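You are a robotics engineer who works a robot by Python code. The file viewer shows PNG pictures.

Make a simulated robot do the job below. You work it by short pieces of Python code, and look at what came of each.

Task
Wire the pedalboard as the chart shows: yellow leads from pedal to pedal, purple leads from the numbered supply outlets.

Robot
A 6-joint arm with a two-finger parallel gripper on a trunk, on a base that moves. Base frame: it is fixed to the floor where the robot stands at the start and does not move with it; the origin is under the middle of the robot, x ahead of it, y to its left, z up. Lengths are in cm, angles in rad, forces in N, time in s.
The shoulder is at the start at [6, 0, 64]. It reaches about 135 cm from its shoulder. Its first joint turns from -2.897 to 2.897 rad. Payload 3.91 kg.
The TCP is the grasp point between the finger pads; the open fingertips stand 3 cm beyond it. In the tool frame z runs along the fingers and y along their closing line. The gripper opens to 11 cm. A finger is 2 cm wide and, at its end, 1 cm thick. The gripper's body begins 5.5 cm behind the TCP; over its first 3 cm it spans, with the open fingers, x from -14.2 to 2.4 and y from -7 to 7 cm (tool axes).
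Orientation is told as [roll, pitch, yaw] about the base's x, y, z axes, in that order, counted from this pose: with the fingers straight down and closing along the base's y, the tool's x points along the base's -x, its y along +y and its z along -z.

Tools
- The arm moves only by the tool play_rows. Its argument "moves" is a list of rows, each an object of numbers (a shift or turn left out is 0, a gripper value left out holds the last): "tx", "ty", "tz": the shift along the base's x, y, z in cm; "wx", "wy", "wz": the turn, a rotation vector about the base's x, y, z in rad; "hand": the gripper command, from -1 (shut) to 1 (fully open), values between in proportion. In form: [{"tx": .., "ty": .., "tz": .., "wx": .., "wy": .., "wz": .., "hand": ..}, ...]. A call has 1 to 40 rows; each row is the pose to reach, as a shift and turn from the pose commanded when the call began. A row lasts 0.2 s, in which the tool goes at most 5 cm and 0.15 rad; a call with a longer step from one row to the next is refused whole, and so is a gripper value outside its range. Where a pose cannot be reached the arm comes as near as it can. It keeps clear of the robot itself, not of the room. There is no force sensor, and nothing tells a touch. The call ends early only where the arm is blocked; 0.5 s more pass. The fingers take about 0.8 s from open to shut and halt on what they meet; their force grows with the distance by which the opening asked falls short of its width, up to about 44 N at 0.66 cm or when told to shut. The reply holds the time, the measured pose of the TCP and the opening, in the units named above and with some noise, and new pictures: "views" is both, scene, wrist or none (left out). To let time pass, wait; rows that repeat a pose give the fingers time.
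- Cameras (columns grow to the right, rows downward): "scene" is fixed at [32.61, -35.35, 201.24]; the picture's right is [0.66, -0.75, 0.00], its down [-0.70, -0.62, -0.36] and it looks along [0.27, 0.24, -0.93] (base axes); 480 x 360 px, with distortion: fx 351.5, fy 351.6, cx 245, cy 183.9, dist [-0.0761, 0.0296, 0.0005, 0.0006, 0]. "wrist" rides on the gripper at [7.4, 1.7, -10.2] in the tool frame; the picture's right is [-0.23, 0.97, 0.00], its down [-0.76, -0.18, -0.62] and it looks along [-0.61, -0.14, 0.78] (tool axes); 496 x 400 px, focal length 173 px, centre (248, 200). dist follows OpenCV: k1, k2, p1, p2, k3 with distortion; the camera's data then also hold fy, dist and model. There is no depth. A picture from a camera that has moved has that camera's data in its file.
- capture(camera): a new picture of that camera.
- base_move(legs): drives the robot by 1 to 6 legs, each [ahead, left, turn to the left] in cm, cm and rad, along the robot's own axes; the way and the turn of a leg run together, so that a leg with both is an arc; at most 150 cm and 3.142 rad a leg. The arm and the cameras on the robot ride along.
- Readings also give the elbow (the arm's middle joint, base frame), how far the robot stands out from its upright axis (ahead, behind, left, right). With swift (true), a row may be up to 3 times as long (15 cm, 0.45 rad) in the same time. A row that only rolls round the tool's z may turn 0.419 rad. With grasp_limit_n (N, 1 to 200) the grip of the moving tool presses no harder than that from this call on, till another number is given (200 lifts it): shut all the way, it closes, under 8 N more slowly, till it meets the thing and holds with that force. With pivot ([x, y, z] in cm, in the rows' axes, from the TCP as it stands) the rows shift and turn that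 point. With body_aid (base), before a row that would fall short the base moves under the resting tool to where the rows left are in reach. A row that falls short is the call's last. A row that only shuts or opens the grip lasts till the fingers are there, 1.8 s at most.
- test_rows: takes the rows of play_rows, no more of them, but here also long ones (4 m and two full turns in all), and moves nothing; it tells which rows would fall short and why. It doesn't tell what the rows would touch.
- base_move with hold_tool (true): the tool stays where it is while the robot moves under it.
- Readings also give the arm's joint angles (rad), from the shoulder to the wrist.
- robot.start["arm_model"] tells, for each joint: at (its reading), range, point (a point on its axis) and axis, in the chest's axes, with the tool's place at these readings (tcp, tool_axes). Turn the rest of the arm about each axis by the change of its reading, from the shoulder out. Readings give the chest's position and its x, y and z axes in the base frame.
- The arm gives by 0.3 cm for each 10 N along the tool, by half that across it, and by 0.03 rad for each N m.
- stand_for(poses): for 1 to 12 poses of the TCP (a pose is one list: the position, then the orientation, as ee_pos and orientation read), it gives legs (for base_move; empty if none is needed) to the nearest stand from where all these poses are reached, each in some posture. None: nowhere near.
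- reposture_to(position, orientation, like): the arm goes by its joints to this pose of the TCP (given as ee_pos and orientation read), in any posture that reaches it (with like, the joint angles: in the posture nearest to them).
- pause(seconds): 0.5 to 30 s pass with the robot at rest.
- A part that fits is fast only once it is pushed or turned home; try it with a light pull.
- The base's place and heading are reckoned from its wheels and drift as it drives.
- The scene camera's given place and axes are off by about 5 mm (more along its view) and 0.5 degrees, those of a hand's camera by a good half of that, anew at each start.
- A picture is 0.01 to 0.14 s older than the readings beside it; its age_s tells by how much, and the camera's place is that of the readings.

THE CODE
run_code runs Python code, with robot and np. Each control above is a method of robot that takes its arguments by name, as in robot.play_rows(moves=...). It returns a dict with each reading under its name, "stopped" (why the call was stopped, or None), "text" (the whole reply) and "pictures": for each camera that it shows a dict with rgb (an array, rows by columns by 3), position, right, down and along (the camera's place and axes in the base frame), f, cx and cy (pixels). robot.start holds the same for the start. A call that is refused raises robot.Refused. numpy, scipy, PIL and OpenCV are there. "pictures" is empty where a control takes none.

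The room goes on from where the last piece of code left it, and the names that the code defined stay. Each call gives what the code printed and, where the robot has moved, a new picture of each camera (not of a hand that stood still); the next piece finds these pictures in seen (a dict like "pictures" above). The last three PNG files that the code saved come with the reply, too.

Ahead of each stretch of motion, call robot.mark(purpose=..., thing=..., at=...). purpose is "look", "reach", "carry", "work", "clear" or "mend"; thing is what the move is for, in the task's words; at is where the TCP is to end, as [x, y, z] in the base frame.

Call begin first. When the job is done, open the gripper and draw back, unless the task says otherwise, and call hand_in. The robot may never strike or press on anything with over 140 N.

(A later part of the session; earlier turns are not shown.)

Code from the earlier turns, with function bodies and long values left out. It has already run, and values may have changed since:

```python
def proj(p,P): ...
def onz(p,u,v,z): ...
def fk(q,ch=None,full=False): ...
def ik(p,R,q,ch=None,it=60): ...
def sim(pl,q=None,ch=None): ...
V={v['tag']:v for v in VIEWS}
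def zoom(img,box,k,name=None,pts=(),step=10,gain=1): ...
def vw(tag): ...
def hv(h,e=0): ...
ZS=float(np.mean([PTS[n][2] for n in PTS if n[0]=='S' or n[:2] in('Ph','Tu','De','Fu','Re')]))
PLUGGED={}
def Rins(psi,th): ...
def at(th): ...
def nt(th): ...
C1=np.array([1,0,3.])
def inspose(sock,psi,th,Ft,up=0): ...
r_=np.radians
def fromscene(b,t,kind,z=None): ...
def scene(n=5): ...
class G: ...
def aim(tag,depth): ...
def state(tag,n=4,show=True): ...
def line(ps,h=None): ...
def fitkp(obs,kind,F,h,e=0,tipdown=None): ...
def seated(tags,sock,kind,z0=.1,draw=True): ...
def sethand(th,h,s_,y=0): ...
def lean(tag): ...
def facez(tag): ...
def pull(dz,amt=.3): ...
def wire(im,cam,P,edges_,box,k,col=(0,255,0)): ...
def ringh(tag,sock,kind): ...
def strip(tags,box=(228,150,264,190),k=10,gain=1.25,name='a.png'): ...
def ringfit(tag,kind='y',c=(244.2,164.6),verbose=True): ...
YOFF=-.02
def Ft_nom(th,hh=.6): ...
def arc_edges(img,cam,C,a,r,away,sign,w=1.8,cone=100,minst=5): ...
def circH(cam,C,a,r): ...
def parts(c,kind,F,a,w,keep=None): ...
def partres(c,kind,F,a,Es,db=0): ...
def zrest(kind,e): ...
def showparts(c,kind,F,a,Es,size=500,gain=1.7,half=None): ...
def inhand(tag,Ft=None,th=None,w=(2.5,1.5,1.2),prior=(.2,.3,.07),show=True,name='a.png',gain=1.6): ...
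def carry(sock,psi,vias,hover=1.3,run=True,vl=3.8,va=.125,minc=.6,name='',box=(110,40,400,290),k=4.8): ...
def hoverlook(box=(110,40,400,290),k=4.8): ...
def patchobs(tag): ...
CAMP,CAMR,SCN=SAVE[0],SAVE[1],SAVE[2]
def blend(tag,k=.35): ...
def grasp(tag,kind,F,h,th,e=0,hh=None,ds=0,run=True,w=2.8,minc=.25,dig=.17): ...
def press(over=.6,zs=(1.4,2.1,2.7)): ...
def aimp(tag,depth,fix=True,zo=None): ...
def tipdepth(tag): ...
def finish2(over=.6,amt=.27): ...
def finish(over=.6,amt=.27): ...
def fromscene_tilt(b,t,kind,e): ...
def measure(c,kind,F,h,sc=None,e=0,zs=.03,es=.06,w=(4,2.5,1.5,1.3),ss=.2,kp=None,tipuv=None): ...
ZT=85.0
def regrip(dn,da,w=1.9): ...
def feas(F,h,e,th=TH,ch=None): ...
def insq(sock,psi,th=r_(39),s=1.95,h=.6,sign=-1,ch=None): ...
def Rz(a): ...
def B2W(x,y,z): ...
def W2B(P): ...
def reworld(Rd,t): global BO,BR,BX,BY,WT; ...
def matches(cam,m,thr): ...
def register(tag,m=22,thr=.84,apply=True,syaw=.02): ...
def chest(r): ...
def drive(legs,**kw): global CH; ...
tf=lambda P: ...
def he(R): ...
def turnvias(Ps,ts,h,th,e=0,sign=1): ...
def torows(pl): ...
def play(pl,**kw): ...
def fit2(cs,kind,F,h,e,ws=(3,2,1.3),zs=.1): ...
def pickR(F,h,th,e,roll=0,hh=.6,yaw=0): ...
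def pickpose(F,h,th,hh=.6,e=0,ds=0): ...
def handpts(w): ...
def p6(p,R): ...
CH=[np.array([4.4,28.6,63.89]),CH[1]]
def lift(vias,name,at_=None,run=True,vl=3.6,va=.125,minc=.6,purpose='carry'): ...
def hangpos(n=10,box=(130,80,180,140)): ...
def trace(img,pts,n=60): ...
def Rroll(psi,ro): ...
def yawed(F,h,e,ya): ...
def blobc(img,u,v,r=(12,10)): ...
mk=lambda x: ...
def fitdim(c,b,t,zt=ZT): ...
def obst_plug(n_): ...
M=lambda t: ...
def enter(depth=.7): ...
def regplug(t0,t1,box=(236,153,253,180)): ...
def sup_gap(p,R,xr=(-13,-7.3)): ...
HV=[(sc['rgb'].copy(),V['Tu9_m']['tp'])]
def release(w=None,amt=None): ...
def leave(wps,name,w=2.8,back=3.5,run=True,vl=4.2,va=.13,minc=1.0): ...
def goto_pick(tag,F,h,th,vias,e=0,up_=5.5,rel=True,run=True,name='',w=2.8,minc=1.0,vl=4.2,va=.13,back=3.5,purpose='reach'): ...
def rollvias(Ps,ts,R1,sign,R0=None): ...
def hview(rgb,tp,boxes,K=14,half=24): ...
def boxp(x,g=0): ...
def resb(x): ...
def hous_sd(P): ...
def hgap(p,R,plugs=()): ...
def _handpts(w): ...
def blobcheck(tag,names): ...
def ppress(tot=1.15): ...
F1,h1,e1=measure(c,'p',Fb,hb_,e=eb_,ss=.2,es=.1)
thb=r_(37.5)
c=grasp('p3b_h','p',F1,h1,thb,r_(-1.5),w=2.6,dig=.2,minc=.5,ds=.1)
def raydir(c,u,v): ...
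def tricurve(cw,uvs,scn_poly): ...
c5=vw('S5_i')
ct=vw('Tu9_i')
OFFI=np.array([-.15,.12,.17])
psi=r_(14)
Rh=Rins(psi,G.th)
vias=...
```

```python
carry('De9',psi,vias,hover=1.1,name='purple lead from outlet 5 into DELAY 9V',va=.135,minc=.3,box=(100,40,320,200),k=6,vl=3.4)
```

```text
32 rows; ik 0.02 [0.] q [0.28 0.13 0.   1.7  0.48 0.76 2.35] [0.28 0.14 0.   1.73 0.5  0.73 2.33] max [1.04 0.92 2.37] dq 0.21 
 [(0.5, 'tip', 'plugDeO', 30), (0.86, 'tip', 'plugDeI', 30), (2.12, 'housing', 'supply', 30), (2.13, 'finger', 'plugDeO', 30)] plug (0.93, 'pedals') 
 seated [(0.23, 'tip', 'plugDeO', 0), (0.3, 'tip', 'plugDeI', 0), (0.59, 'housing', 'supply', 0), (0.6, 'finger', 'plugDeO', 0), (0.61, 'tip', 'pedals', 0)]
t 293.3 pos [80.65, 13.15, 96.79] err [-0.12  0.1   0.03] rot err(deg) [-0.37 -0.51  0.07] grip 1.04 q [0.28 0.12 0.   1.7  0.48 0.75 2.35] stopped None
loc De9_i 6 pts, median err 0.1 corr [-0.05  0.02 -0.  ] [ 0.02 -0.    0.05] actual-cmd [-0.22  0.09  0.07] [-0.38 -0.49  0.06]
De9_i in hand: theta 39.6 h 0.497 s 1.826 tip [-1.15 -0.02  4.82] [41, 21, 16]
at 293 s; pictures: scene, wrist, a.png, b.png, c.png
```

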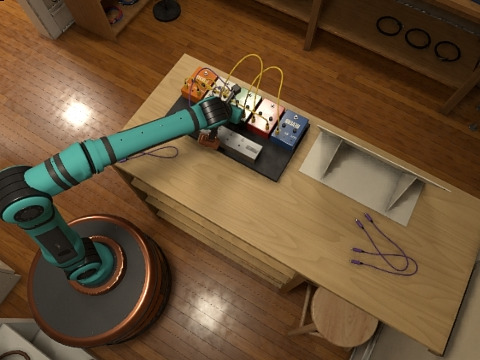

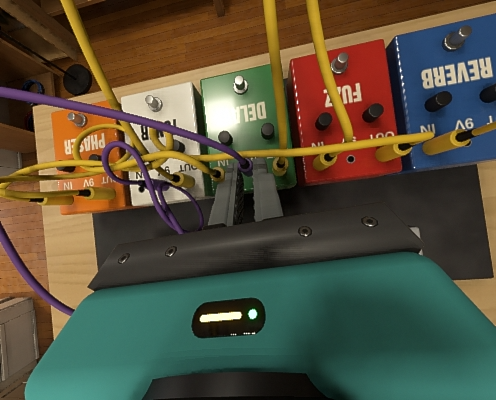

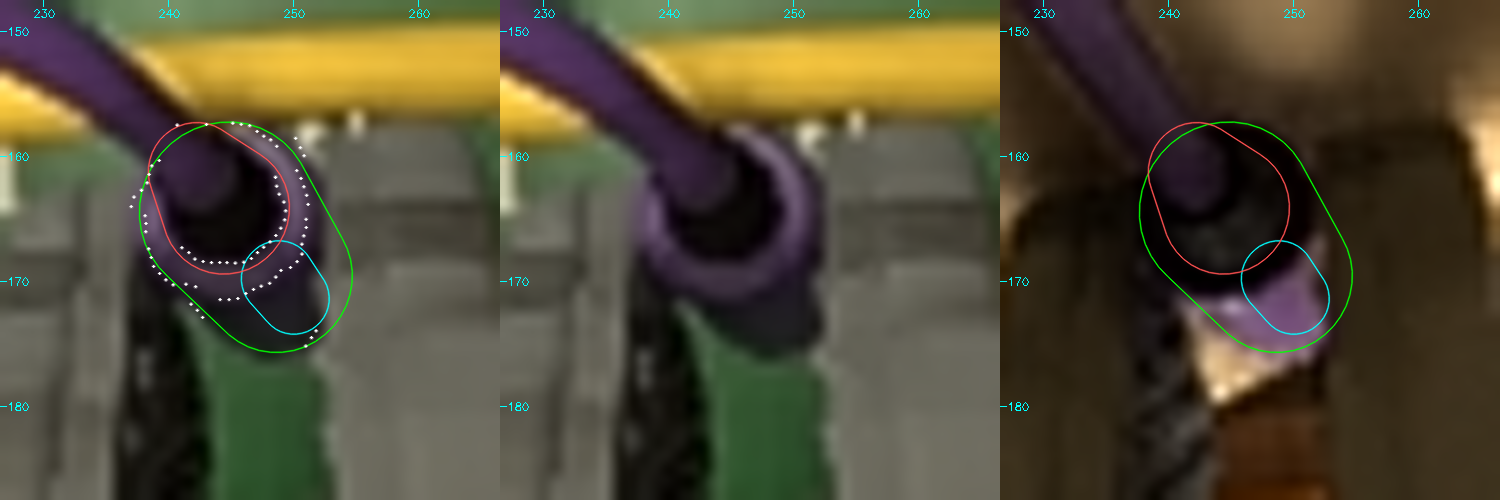

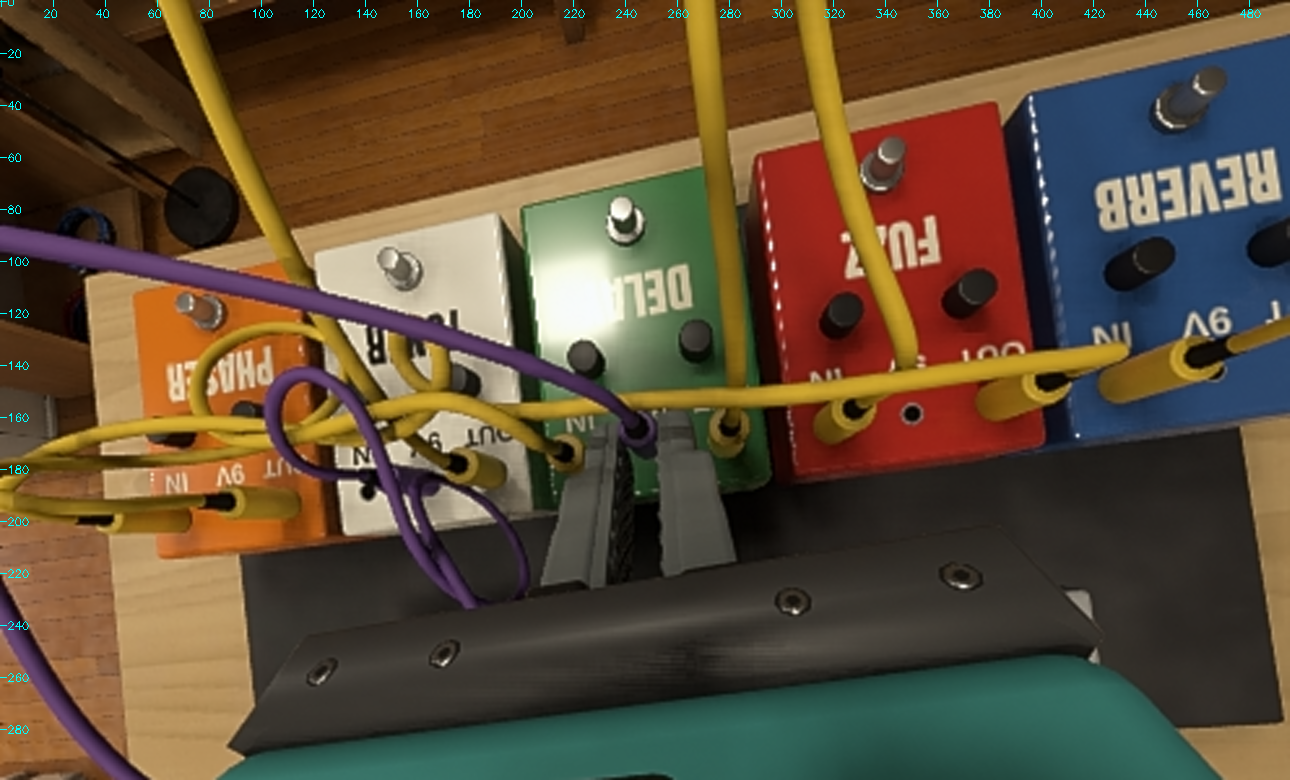

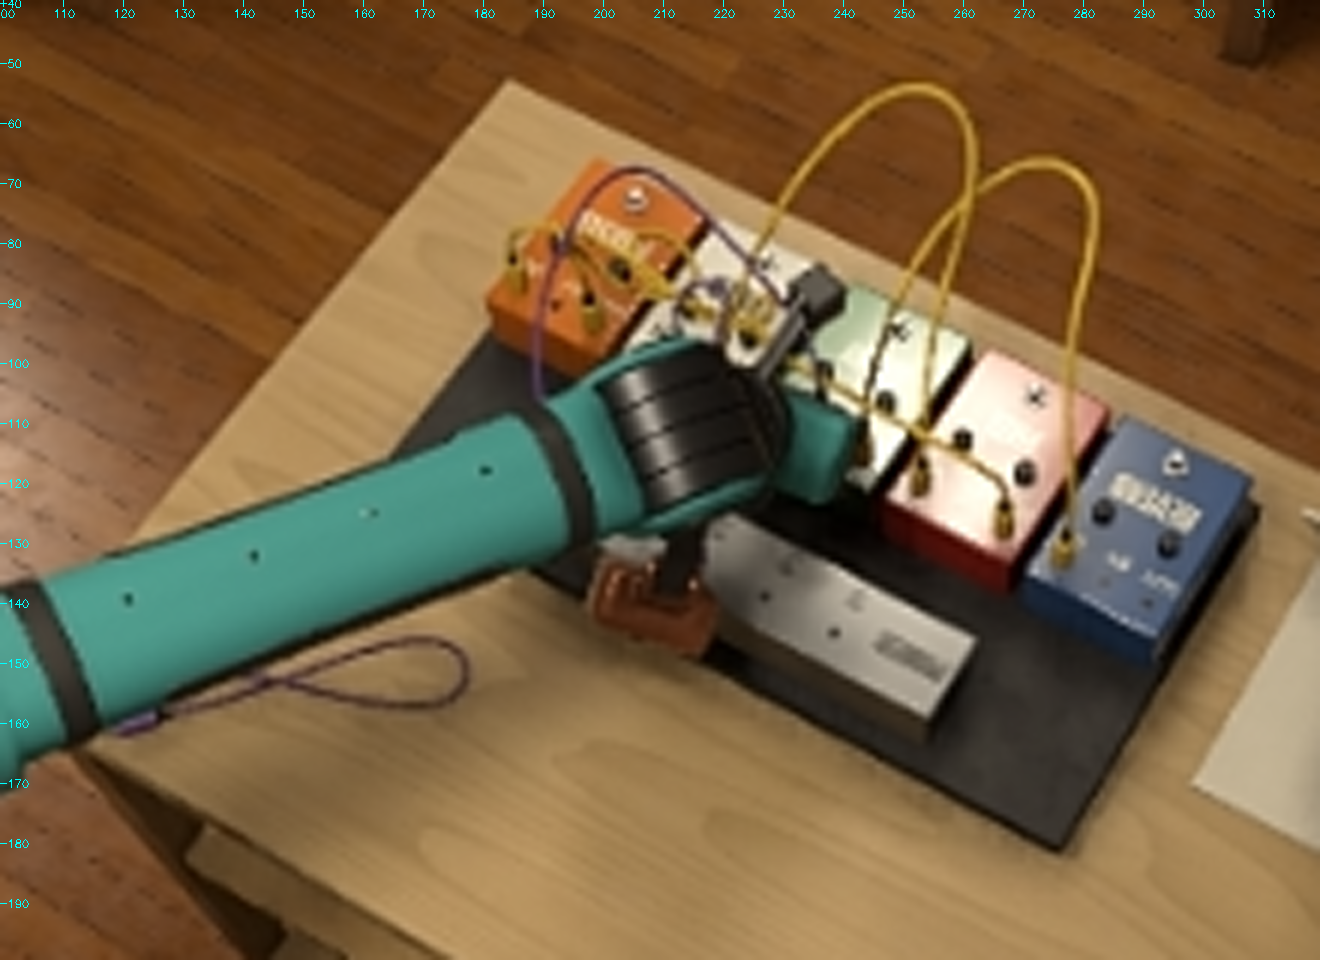

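```python
blobcheck('De9_i',['Fu9'])
sethand(39.5,.505,1.86,YOFF)
dz=enter(.5);print(regplug('De9_i','De9_j'),hgap(*V['De9_j']['tp']))
```

```text
Fu9 [ 0.3  -0.18] [ 0.02 -0.03]; 
tip-socket at hover [-0.03 -0.06  1.03]
t 294.7 pos [80.78, 13.01, 95.47] err [-0.04 -0.06  0.28] rot err(deg) [-0.55 -0.74 -0.11] grip 1.04 q [0.28 0.13 0.   1.72 0.5  0.73 2.33] stopped None
loc De9_j 6 pts, median err 0.06 corr [-0.07  0.07 -0.02] [0.03 0.01 0.09] actual-cmd [-0.19  0.08  0.31] [-0.49 -0.76 -0.01]
De9_j tip-socket [ 0.05 -0.03 -0.3 ] face over top 0.65
held back by 0.19
[[-0.03  0.06]
 [-0.63 -0.67]] [0.97, [-13.0, -0.7, 91.3]]
at 295 s; pictures: scene, wrist
```

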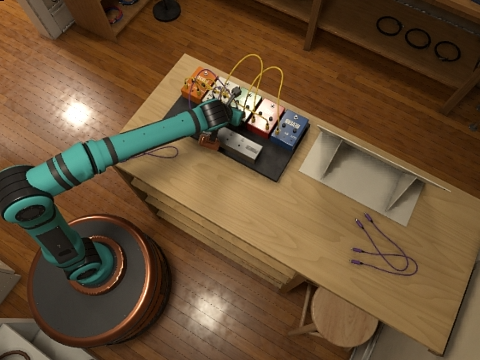

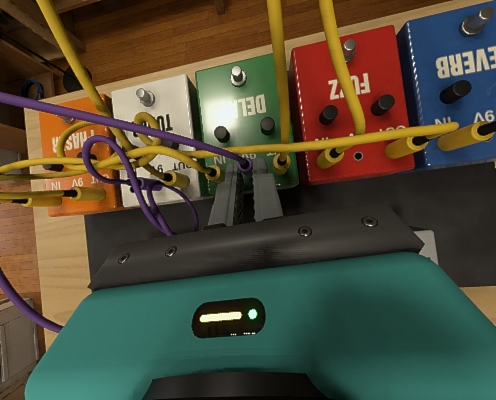

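```python
dz=ppress(1.1);print(hgap(*V['De9_k']['tp']))
zoom(vw('De9_k')['rgb'],(190,120,310,220),9,'b.png',step=10)
```

```text
t 295.7 pos [80.61, 13.2, 94.92] err [-0.21  0.13  0.83] rot err(deg) [-0.52 -1.03 -0.27] grip 1.04 q [0.28 0.13 0.   1.73 0.51 0.71 2.33] stopped None
loc De9_k 5 pts, median err 0.1 corr [ 0.01 -0.04 -0.04] [-0.02 -0.    0.03] actual-cmd [-0.2  0.1  0.8] [-0.5  -1.02 -0.24]
De9_k tip-socket [ 0.06 -0.02 -0.9 ] face over top 0.05
went down 0.6 deflection 0.68 [[-0.03, -0.01], [-0.3, -0.75]]
[0.49, [-13.0, -0.7, 91.3]]
at 296 s; pictures: scene, wrist, b.png
```

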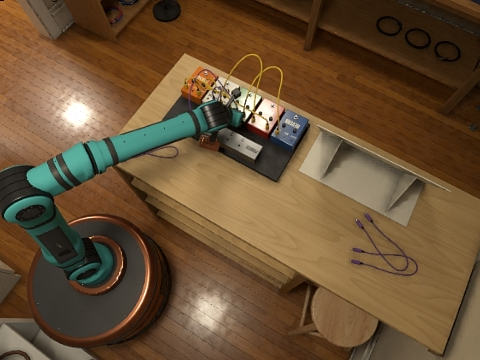

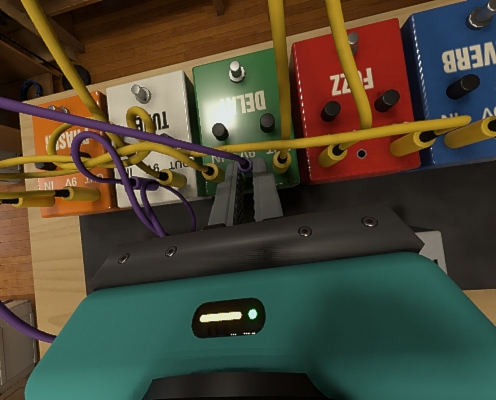

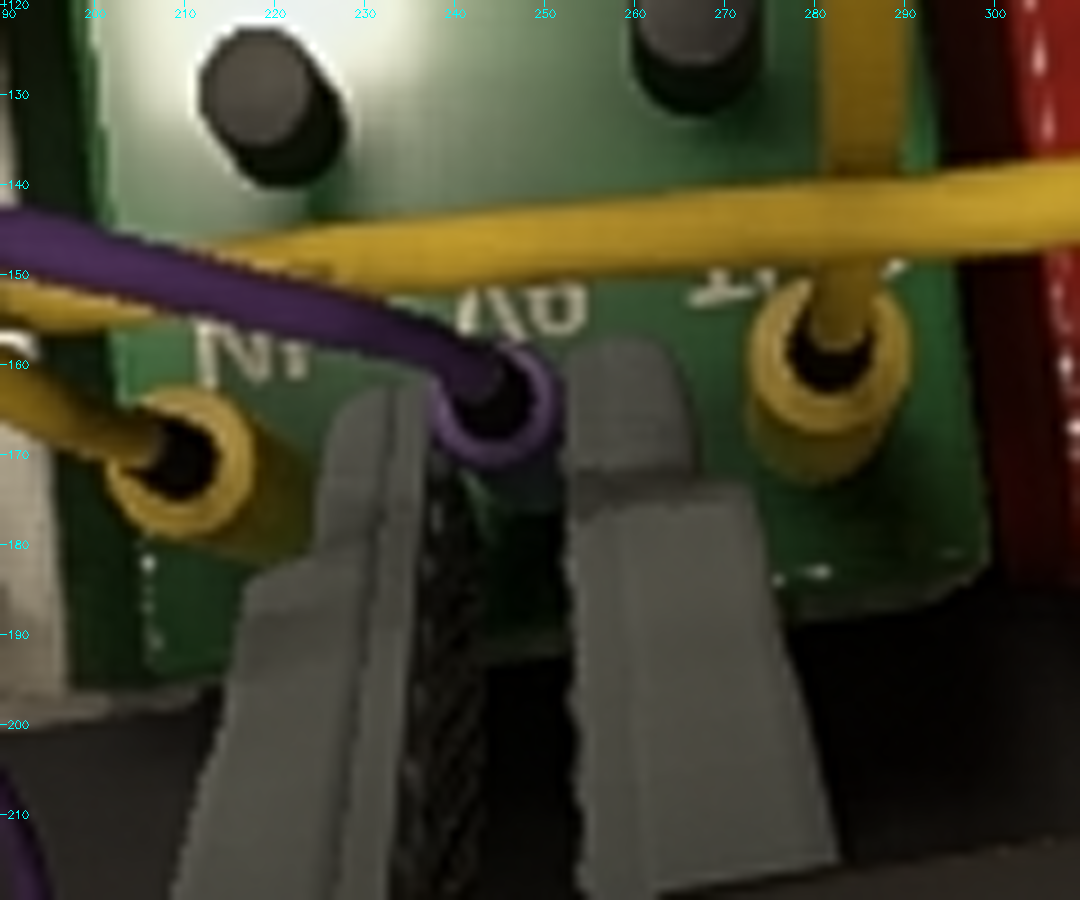

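```python
mv=pull(dz,.24);print(regplug('De9_k','De9_m'))
scv=dict(SCN);scv['rgb']=HV[2][0]
P1=[]
for b,t in(((127.5,150.7),(116.5,149.8)),((128.5,158),(117,161.7))):
    F0,h0=fromscene(b,t,'p');F,h,e=fit2([scv],'p',F0,h0,0,zs=.02);P1.append((F,h))
print('apex',onz(SCN,177,152,ZT),'cross',onz(SCN,146,153,ZT))
print([ (k,np.round(onz(SCN,*u,ZT),1)) for k,u in (('corner',(101,156)),('farleft',(184,53)))])
zoom(scv['rgb'],(95,125,195,180),12,'c.png',step=10)
```

```text
t 296.4 pos [80.65, 13.21, 94.95] err [-0.17  0.14 -0.06] rot err(deg) [-0.59 -0.22 -0.21] grip 1.04 q [0.28 0.13 0.   1.73 0.49 0.73 2.34] stopped None
loc De9_m 6 pts, median err 0.12 corr [-0.01 -0.02 -0.02] [-0.03 -0.03  0.04] actual-cmd [-0.16  0.09 -0.08] [-0.59 -0.3  -0.17]
De9_m tip-socket [ 0.04 -0.02 -0.9 ] face over top 0.05
pull: plug rose by 0.008 of 0.24
[[-0.01 -0.  ]
 [-0.02 -0.01]]
len 4.26 of 4.47 F [44.57 38.9  85.6 ] heading 125.6
F [44.63 38.92 85.55] board [-32.74  31.85  85.55] heading 120.6 elev -0.7 over rest -0.0 [26]
len 4.39 of 4.47 F [41.76 35.29 85.6 ] heading 150.7
F [41.61 35.41 85.63] board [-36.35  28.96  85.63] heading 151.0 elev 1.9 over rest 0.0 [29]
apex [58.46 21.94 85.  ] cross [50.57 30.46 85.  ]
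[('corner', array([38.6, 42.5, 85. ])), ('farleft', array([93.2, 52.9, 85. ]))]
at 296 s; pictures: scene, wrist, a.png, c.png
```

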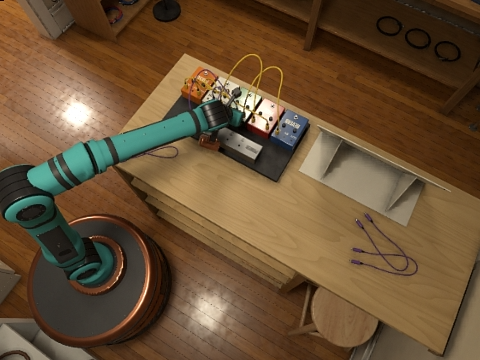

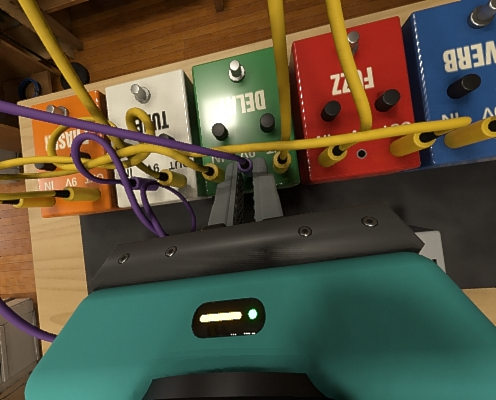

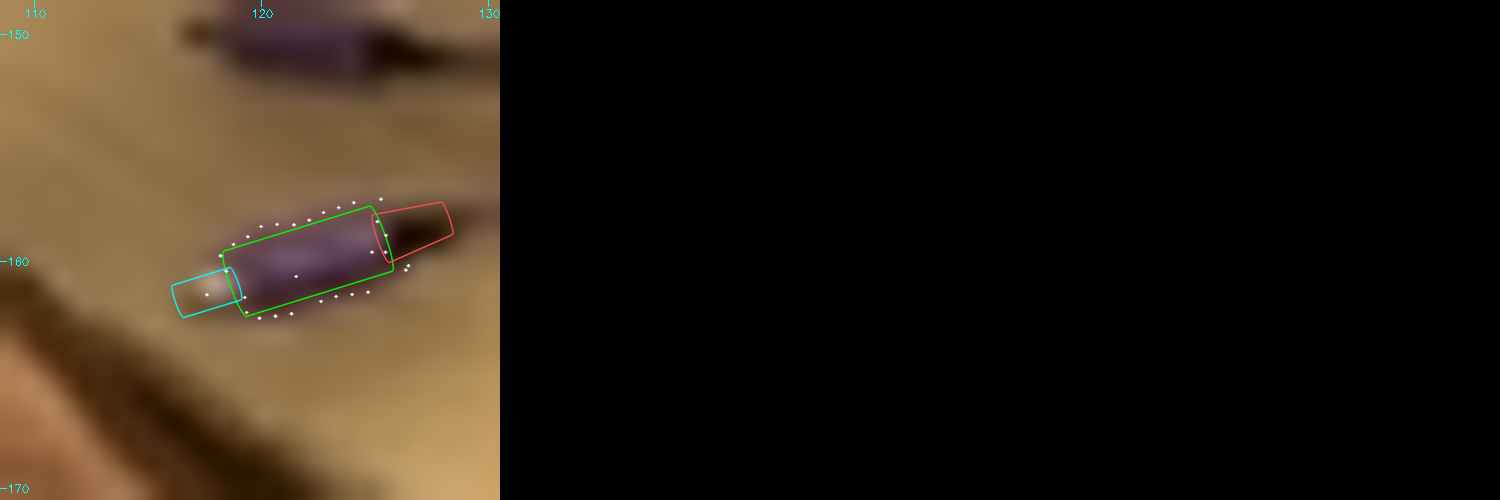

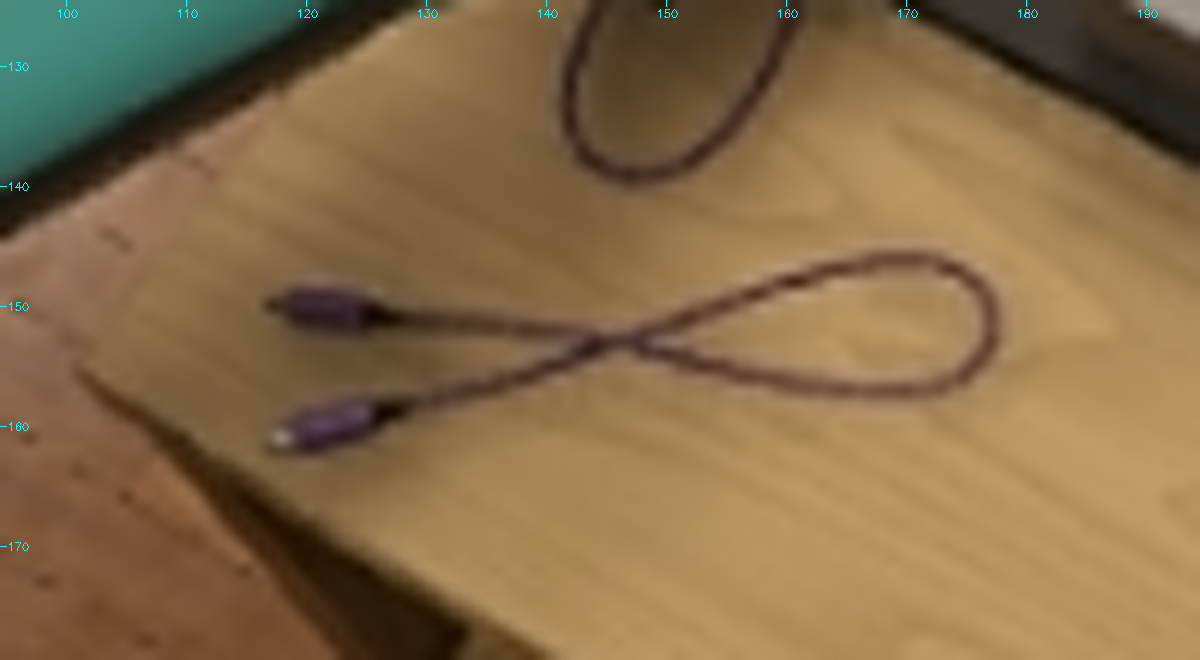

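```python
PLUGGED['De9']='p'
sc=scene(8)
P45=[]
for b,t in(((372,221),(364.5,212)),((362.5,227.5),(355.5,218)),((363,250.5),(351,248.5)),((361.5,262.5),(350,260.5))):
    F0,h0=fromscene(b,t,'p');F,h,e=fit2([sc],'p',F0,h0,0,zs=.02);P45.append((F,h))
zoom(sc['rgb'],(335,195,435,290),11,'c.png',step=10)
print('floor seen:',[onz(SCN,u,v,0).round()[:2].tolist() for u,v in((0,359),(100,359),(170,359),(240,359),(300,359),(0,300))])
print(CH)
def chat(x,y,a=0): return [np.array([x+6.2*np.cos(a),y+6.2*np.sin(a),63.89]),Rz(a)@CH[1]]
for by in(10,-10,-27,-35,-40,-45,-50):
    bx=3-by*.12;ch=chat(bx,by);s=f'{bx:.0f},{by}:'
    for nm,(F,h) in zip(('1A','1B','4a','4b','5a','5b'),P1+P45):
        r=None
        for ya in(0,-8,-16,-24):
            F2,h2=yawed(F,h,0,r_(ya));q=feas(F2,h2,0,r_(46),ch)
            if q is not None and abs(q[6])<2.88 and abs(q[4])<2.7: r=(ya,q[4:].round(1).tolist());break
        s+=f' {nm}{r}'
    print(s)
print(robot.start['arm_model'])
```

```text
len 3.93 of 4.47 F [ 84.46 -44.36  85.6 ] heading 75.8
F [ 84.4  -44.36  85.56] board [ -9.13 -57.37  85.56] heading 73.0 elev 0.2 over rest 0.0 [30]
len 3.94 of 4.47 F [ 80.59 -43.2   85.6 ] heading 72.5
F [ 80.37 -43.32  85.55] board [-12.89 -55.6   85.55] heading 73.8 elev -3.2 over rest 0.0 [31]
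len 4.04 of 4.47 F [ 71.51 -48.09  85.6 ] heading 121.1
F [ 71.51 -48.08  85.62] board [-22.48 -58.63  85.62] heading 116.4 elev 1.5 over rest 0.0 [31]
len 3.83 of 4.47 F [ 67.98 -50.07  85.6 ] heading 120.7
F [ 67.93 -49.98  85.63] board [-26.35 -59.83  85.63] heading 116.6 elev 1.8 over rest 0.0 [32]
floor seen: [[-73.0, 49.0], [-36.0, 9.0], [-11.0, -19.0], [14.0, -46.0], [35.0, -70.0], [-55.0, 75.0]]
[array([ 4.4 , 28.6 , 63.89]), array([[ 1., -0.,  0.],
       [ 0.,  1.,  0.],
       [-0., -0.,  1.]])]
2,10: 1A(0, [0.8, 1.4, -2.1]) 1B(0, [0.5, 1.7, -2.4]) 4a(0, [0.7, 1.8, -2.0]) 4b(0, [0.7, 1.8, -2.1]) 5aNone 5bNone
4,-10: 1A(0, [0.9, 1.2, -1.8]) 1B(0, [0.7, 1.5, -2.2]) 4a(0, [0.7, 1.6, -2.0]) 4b(0, [0.7, 1.6, -2.1]) 5a(0, [0.3, 2.0, -2.7]) 5b(0, [0.3, 2.0, -2.7])
6,-27: 1A(0, [0.9, 1.0, -1.7]) 1B(0, [0.8, 1.4, -2.0]) 4a(0, [0.8, 1.4, -2.0]) 4b(0, [0.8, 1.4, -2.0]) 5a(0, [0.4, 1.8, -2.6]) 5b(0, [0.4, 1.8, -2.6])
7,-35: 1A(0, [0.9, 1.0, -1.6]) 1B(0, [0.8, 1.4, -1.9]) 4a(0, [0.8, 1.3, -1.9]) 4b(0, [0.8, 1.3, -1.9]) 5a(0, [0.5, 1.8, -2.5]) 5b(0, [0.4, 1.8, -2.5])
8,-40: 1A(0, [0.8, 1.0, -1.5]) 1B(0, [0.8, 1.4, -1.9]) 4a(0, [0.8, 1.3, -1.9]) 4b(0, [0.8, 1.3, -1.9]) 5a(0, [0.5, 1.7, -2.4]) 5b(0, [0.5, 1.7, -2.5])
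8,-45: 1A(0, [0.8, 1.0, -1.5]) 1B(0, [0.8, 1.4, -1.8]) 4a(0, [0.8, 1.2, -1.8]) 4b(0, [0.8, 1.2, -1.9]) 5a(0, [0.5, 1.7, -2.4]) 5b(0, [0.5, 1.7, -2.4])
9,-50: 1A(0, [0.8, 1.0, -1.4]) 1B(0, [0.8, 1.4, -1.8]) 4a(0, [0.8, 1.2, -1.8]) 4b(0, [0.8, 1.2, -1.8]) 5a(0, [0.6, 1.7, -2.3]) 5b(0, [0.6, 1.7, -2.4])
{'at': [-0.79063, -0.09983, 0.0, 1.52018, -0.0007, 1.72037, 0.79046], 'range': [[-2.86234, 2.86234], [-1.46608, 2.05949], [0.0, 0.0], [0.03491, 2.56563], [-2.86234, 2.86234], [-2.00713, 2.00713], [-3.00197, 3.00197]], 'point': [[-0.1, -0.05, -14.94], [-0.13, -0.07, 0.06], [-1.41, -1.35, 17.76], [-1.17, -1.06, 59.51], [10.51, 10.74, 66.74], [36.38, 36.89, 72.4], [36.4, 36.89, 65.4]], 'axis': [[0.002, 0.0011, -1.0], [-0.7107, 0.7035, -0.0007], [0.0, 0.0, 0.0], [-0.7107, 0.7035, -0.0007], [0.6952, 0.7026, 0.152], [-0.7107, 0.7035, -0.0014], [0.0032, 0.0012, -1.0]], 'slides': [False, False, False, False, False, False, False], 'tcp': [36.44, 36.91, 51.9], 'tool_axes': [[-1.0, 0.0, -0.0032], [0.0, 1.0, 0.0012], [0.0032, 0.0012, -1.0]]}
at 296 s; pictures: a.png, c.png
```

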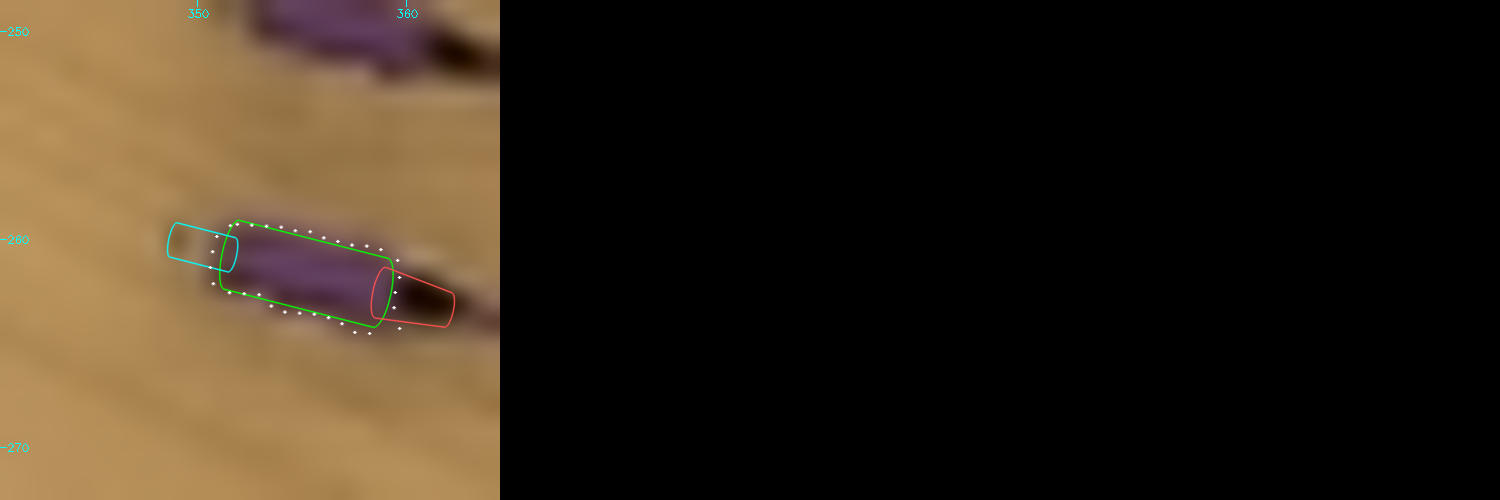

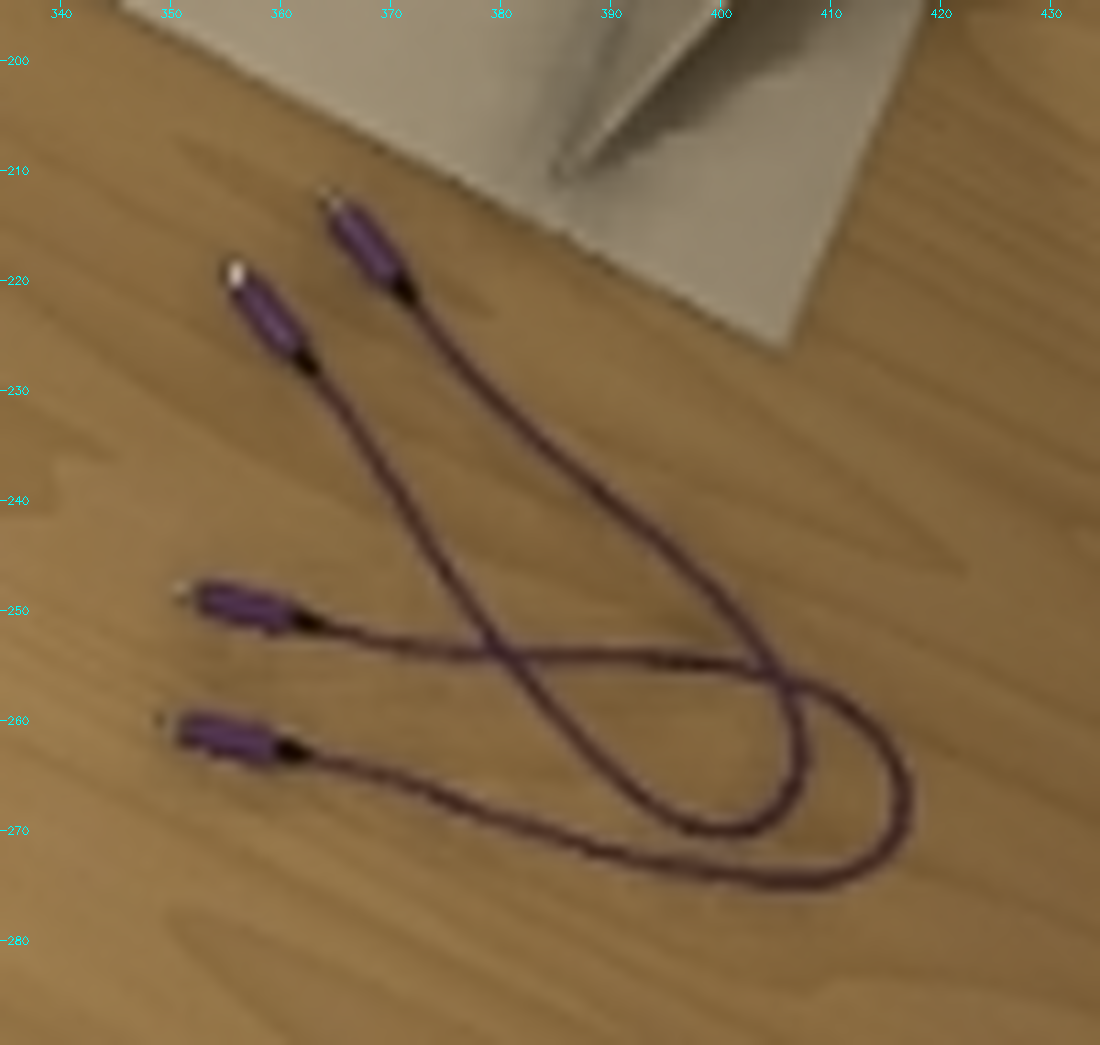

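```python
chR=chat(5.5,-30)
for s,ps in(('S4',(0,11,20)),('Ph9',(0,11,20)),('S1',(0,11,20)),('Fu9',(5,11,16)),('S2',(0,11,20)),('Re9',(0,5,11))):
    print(s,[(p,insq(s,r_(p),ch=chR)[0][4:].round(2).tolist(),round(insq(s,r_(p),ch=chR)[1],2)) for p in ps])
FA,hA=P1[0][0],r_(123);thA=r_(46)
Rg=pickpose(FA,hA,thA)[1];G.rw=1.6;G.amt=.24
vias=rollvias([(73,11,105),(64,14,109),(55,24,107),(49,32,101)],[.02,.22,.58,.9],Rg,-1)
goto_pick('p1a_h',FA,hA,thA,vias,w=2.6,run=False,name='purple lead for outlet 4',back=4,va=.143,up_=6)
pl=G.pl;qs,_=sim(pl);q=qs[-1]
for t in np.linspace(0,1,6):
    ch=chat(-1.8+7.3*t,28.4-58.4*t);q,e=ik(pl[-1][0],pl[-1][1],q,ch);print(q.round(2),round(e,2),'elbow',fk(q,ch,True)[2][2].round())
print(np.round(qs[::3],2))
```

```text
S4 [(0, [-0.64, 0.89, -1.99], np.float64(0.0)), (11, [-0.55, 0.76, -2.23], np.float64(0.0)), (20, [-0.42, 0.68, -2.47], np.float64(0.0))]
Ph9 [(0, [-0.61, 1.0, -2.03], np.float64(0.0)), (11, [-0.53, 0.87, -2.24], np.float64(0.0)), (20, [-0.42, 0.78, -2.45], np.float64(0.0))]
S1 [(0, [-0.57, 0.77, -2.19], np.float64(0.0)), (11, [-0.41, 0.66, -2.49], np.float64(0.0)), (20, [-0.23, 0.6, -2.8], np.float64(0.0))]
Fu9 [(5, [-0.42, 0.69, -2.47], np.float64(0.0)), (11, [-0.32, 0.65, -2.65], np.float64(0.0)), (16, [-0.21, 0.62, -2.82], np.float64(0.02))]
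S2 [(0, [-0.6, 0.81, -2.11], np.float64(0.02)), (11, [-0.47, 0.69, -2.39], np.float64(0.0)), (20, [-0.3, 0.62, -2.67], np.float64(0.0))]
Re9 [(0, [-0.39, 0.67, -2.52], np.float64(0.01)), (5, [-0.3, 0.63, -2.67], np.float64(0.0)), (11, [-0.17, 0.6, -2.88], np.float64(0.0))]
roll -273.0 swing 65.0
40 rows; ik 0.0 [0.] q [ 0.09 -0.12  0.    2.05  0.58  1.72 -2.3 ] [ 0.09 -0.09  0.    2.14  0.58  1.62 -2.36] max [0.58 1.78 2.34] min q6 0.74 dq 0.15 
 [(5.79, 'tip', 'table', 35), (6.39, 'tip', 'plugS3', 0), (7.49, 'finger', 'plugS3', 0), (7.52, 'finger', 'table', 35)] 
 at grasp [(-0.05, 'tip', 'table', 0), (1.68, 'finger', 'table', 0), (3.58, 'camera', 'table', 0), (5.31, 'palm', 'table', 0), (8.68, 'wrist', 'table', 0)]
[ 0.09 -0.12  0.    2.05  0.59  1.72 -2.3 ] 0.0 elbow [  2.  29. 123.]
[-0.15 -0.14  0.    2.07  0.68  1.59 -2.12] 0.02 elbow [  2.  16. 123.]
[-0.38 -0.11  0.    2.04  0.76  1.44 -1.96] 0.02 elbow [  6.   4. 123.]
[-0.59 -0.04  0.    1.97  0.8   1.31 -1.82] 0.0 elbow [ 11.  -5. 123.]
[-0.76  0.06  0.    1.86  0.82  1.2  -1.69] 0.0 elbow [ 16. -13. 123.]
[-0.9   0.19  0.    1.7   0.82  1.12 -1.57] 0.0 elbow [ 21. -18. 121.]
[[ 0.29  0.14  0.    1.72  0.5   0.74  2.33]
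 [ 0.32  0.07  0.    1.71  0.49  0.82  2.34]
 [ 0.38 -0.02  0.    1.68  0.48  1.03  2.07]
 [ 0.39 -0.05  0.    1.66  0.47  1.17  1.66]
 [ 0.38 -0.08  0.    1.68  0.47  1.28  1.26]
 [ 0.38 -0.1   0.    1.7   0.5   1.37  0.85]
 [ 0.36 -0.11  0.    1.72  0.51  1.46  0.45]
 [ 0.32 -0.12  0.    1.73  0.51  1.54  0.06]
 [ 0.28 -0.13  0.    1.76  0.49  1.6  -0.32]
 [ 0.25 -0.14  0.    1.79  0.5   1.66 -0.72]
 [ 0.23 -0.14  0.    1.82  0.53  1.72 -1.13]
 [ 0.2  -0.14  0.    1.87  0.55  1.76 -1.53]
 [ 0.14 -0.13  0.    1.94  0.56  1.77 -1.94]
 [ 0.09 -0.12  0.    2.05  0.58  1.72 -2.3 ]]
at 296 s; pictures: scene, wrist
```

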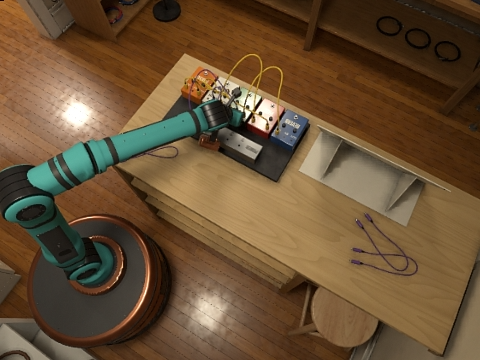

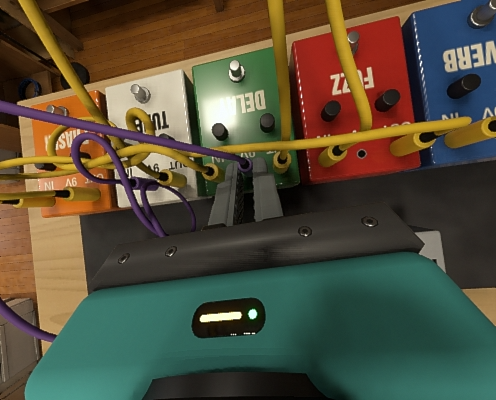

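```python
c=goto_pick('p1a_h0',FA,hA,thA,vias,w=2.6,name='purple lead for outlet 4',back=4,va=.143,up_=6)
sc=scene(8);zoom(sc['rgb'],(100,40,320,200),6,'c.png');zoom(c['rgb'],(0,0,496,300),2.6,'b.png',step=20)
FA1,hA1,eA1=measure(c,'p',FA,hA,e=0,ss=.4,es=.06,w=(6,4,2.5,1.5,1.3))
```

```text
40 rows; ik 0.0 [0.] q [ 0.09 -0.12  0.    2.05  0.58  1.72 -2.3 ] [ 0.09 -0.09  0.    2.14  0.58  1.62 -2.36] max [0.58 1.78 2.34] min q6 0.74 dq 0.15 
 [(5.79, 'tip', 'table', 35), (6.39, 'tip', 'plugS3', 0), (7.49, 'finger', 'plugS3', 0), (7.52, 'finger', 'table', 35)] 
 at grasp [(-0.05, 'tip', 'table', 0), (1.68, 'finger', 'table', 0), (3.58, 'camera', 'table', 0), (5.31, 'palm', 'table', 0), (8.68, 'wrist', 'table', 0)]
t 305.7 pos [46.67, 36.19, 93.71] err [-0.14  0.29  0.06] rot err(deg) [-0.32  0.28  0.64] grip 2.54 q [ 0.08 -0.12  0.    2.05  0.58  1.73 -2.3 ] stopped None
fit F [44.45 38.77 85.69] heading 124.5 elev 3.1 over rest 0.01 along shift -0.03 [82, 3, 16] []
at 306 s; pictures: scene, wrist, c.png, b.png, a.png
```

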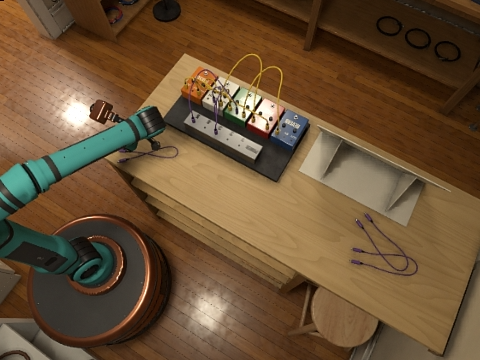

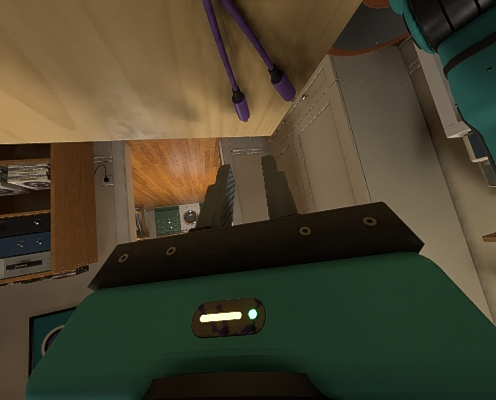

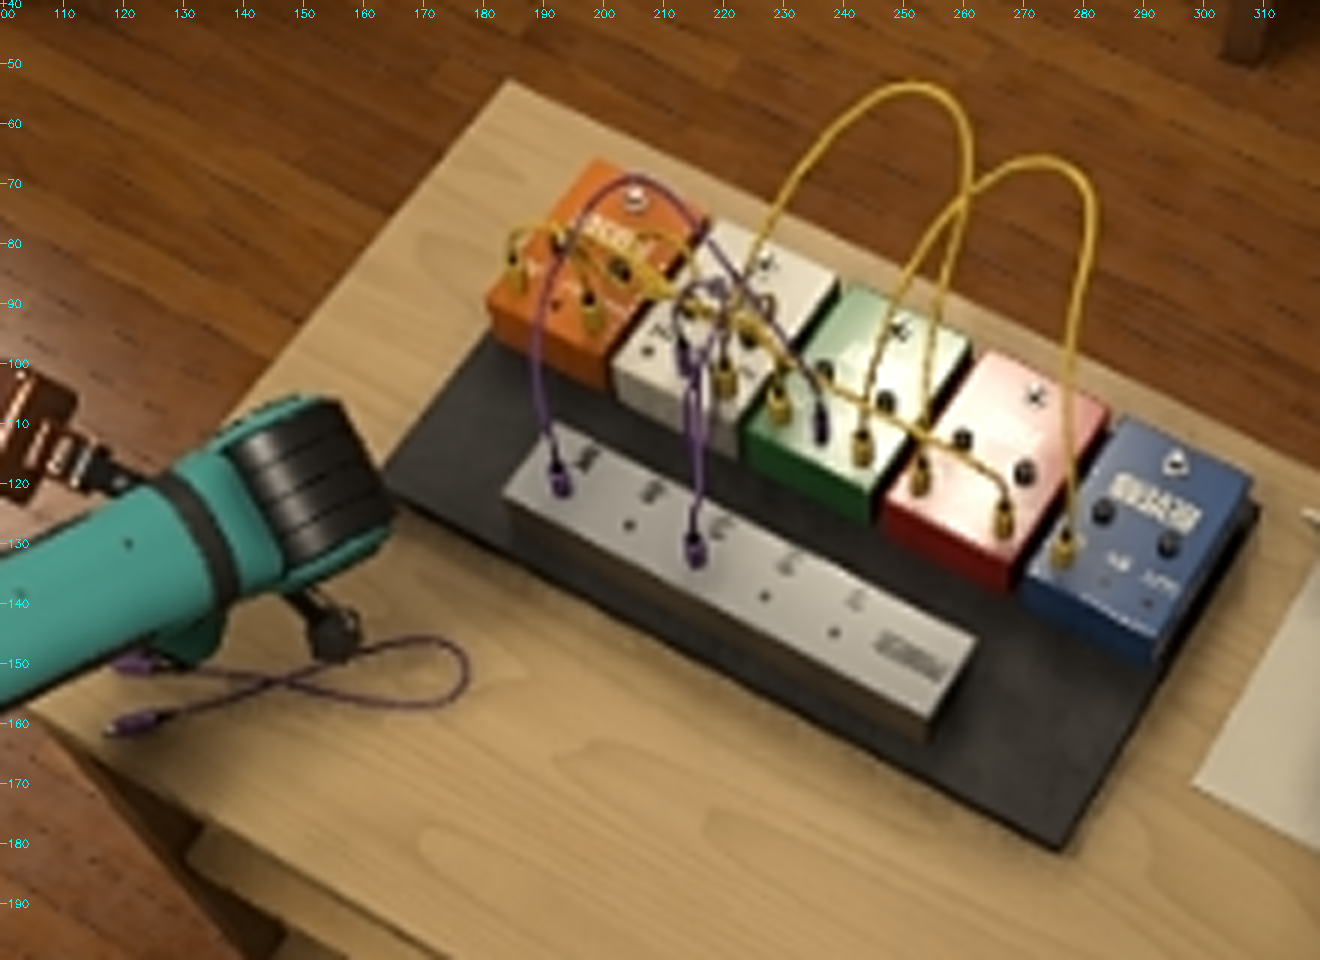

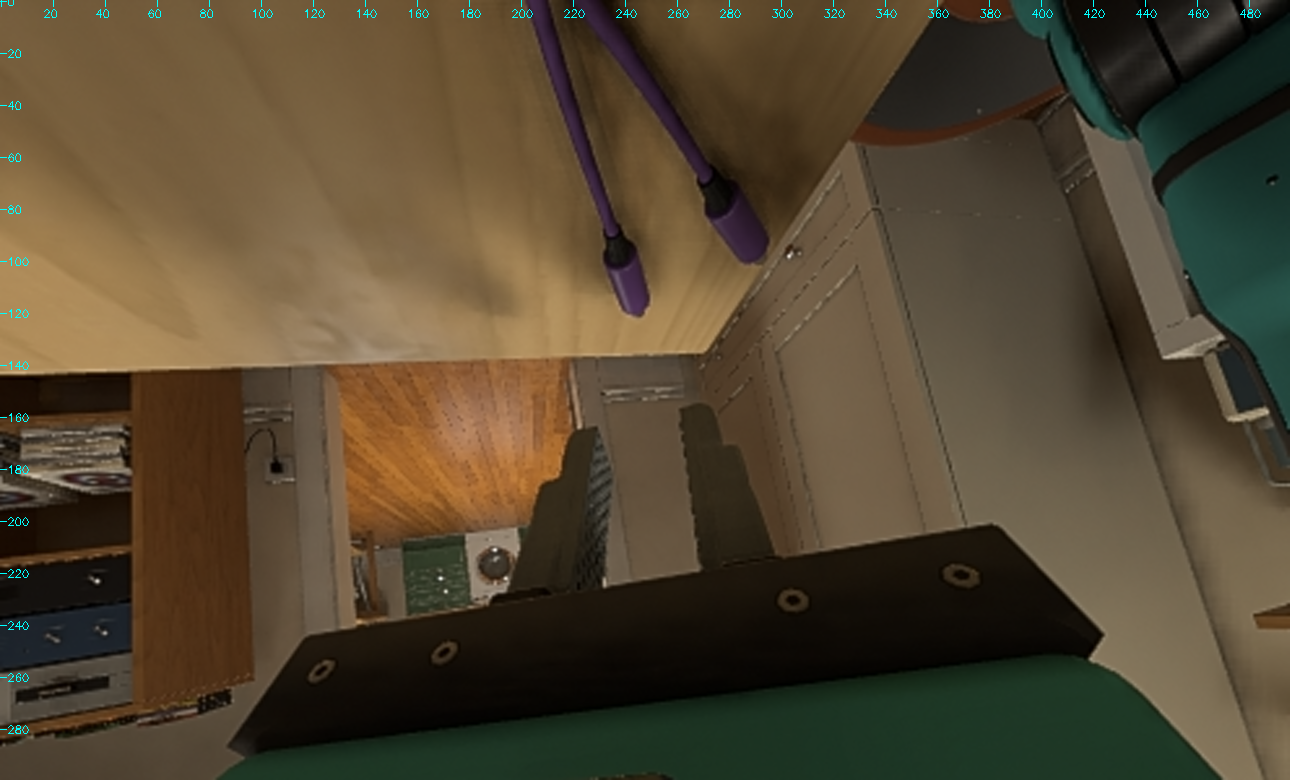

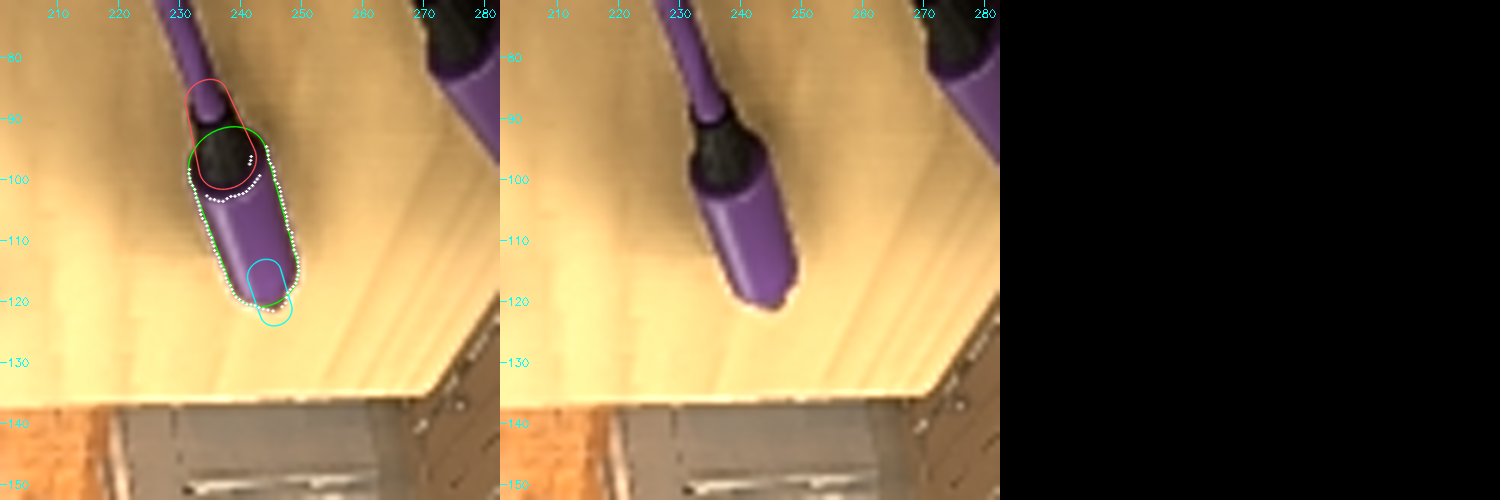

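```python
X=np.array([50.57,30.46,85.3]);ims=[]
ks=list(V)
for t in ks[-45:]:
    cc=vw(t);d=(X-cc['position'])@np.array(cc['along'])
    if d<1: continue
    u=proj(cc,X)[0]
    if 5<u[0]<490 and 3<u[1]<225: print(t,u.round(),round(d,1))
FB1,hB1,eB1=measure(c,'p',P1[1][0]+[-.15,-.15,0],P1[1][1],e=r_(-3),ss=.4,es=.1,w=(5,3,2,1.5,1.3))
zoom(c['rgb'],(180,0,320,130),8,'b.png',step=10)
sc=scene(16);zoom(sc['rgb'],(130,140,166,166),30,'c.png',step=5)
im=c['rgb'].astype(float);pu=(im[...,2]-im[...,1])/(im.sum(2)+30)
for v in(1,10,20,30,45,60):
    r=np.clip((pu[v,190:290]+.1)/.2,0,1);idx=np.where(pu[v,190:290]>0.0)[0]+190;gs=np.split(idx,np.where(np.diff(idx)>1)[0]+1);print(v,[(g[0],g[-1]) for g in gs if len(g)])
```

```text
y1a_h [217.  48.] 9.5
y1a_hc [234. 142.] 8.9
y1_up [281. 219.] 48.0
y1_up2 [274. 217.] 58.0
y1_up3 [238. 186.] 63.1
tang [205. 101.] 20.7
p2_up2 [252. 215.] 59.3
fit F [41.48 35.45 85.56] heading 148.5 elev -1.2 over rest 0.01 along shift 0.08 [94, 21, 0] []
1 [(np.int64(203), np.int64(210)), (np.int64(220), np.int64(231))]
10 [(np.int64(206), np.int64(212)), (np.int64(227), np.int64(237))]
20 [(np.int64(209), np.int64(215)), (np.int64(235), np.int64(244))]
30 [(np.int64(212), np.int64(218)), (np.int64(243), np.int64(251))]
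45 [(np.int64(217), np.int64(222)), (np.int64(254), np.int64(260))]
60 [(np.int64(223), np.int64(227)), (np.int64(264), np.int64(270))]
at 306 s; pictures: a.png, b.png, c.png
```

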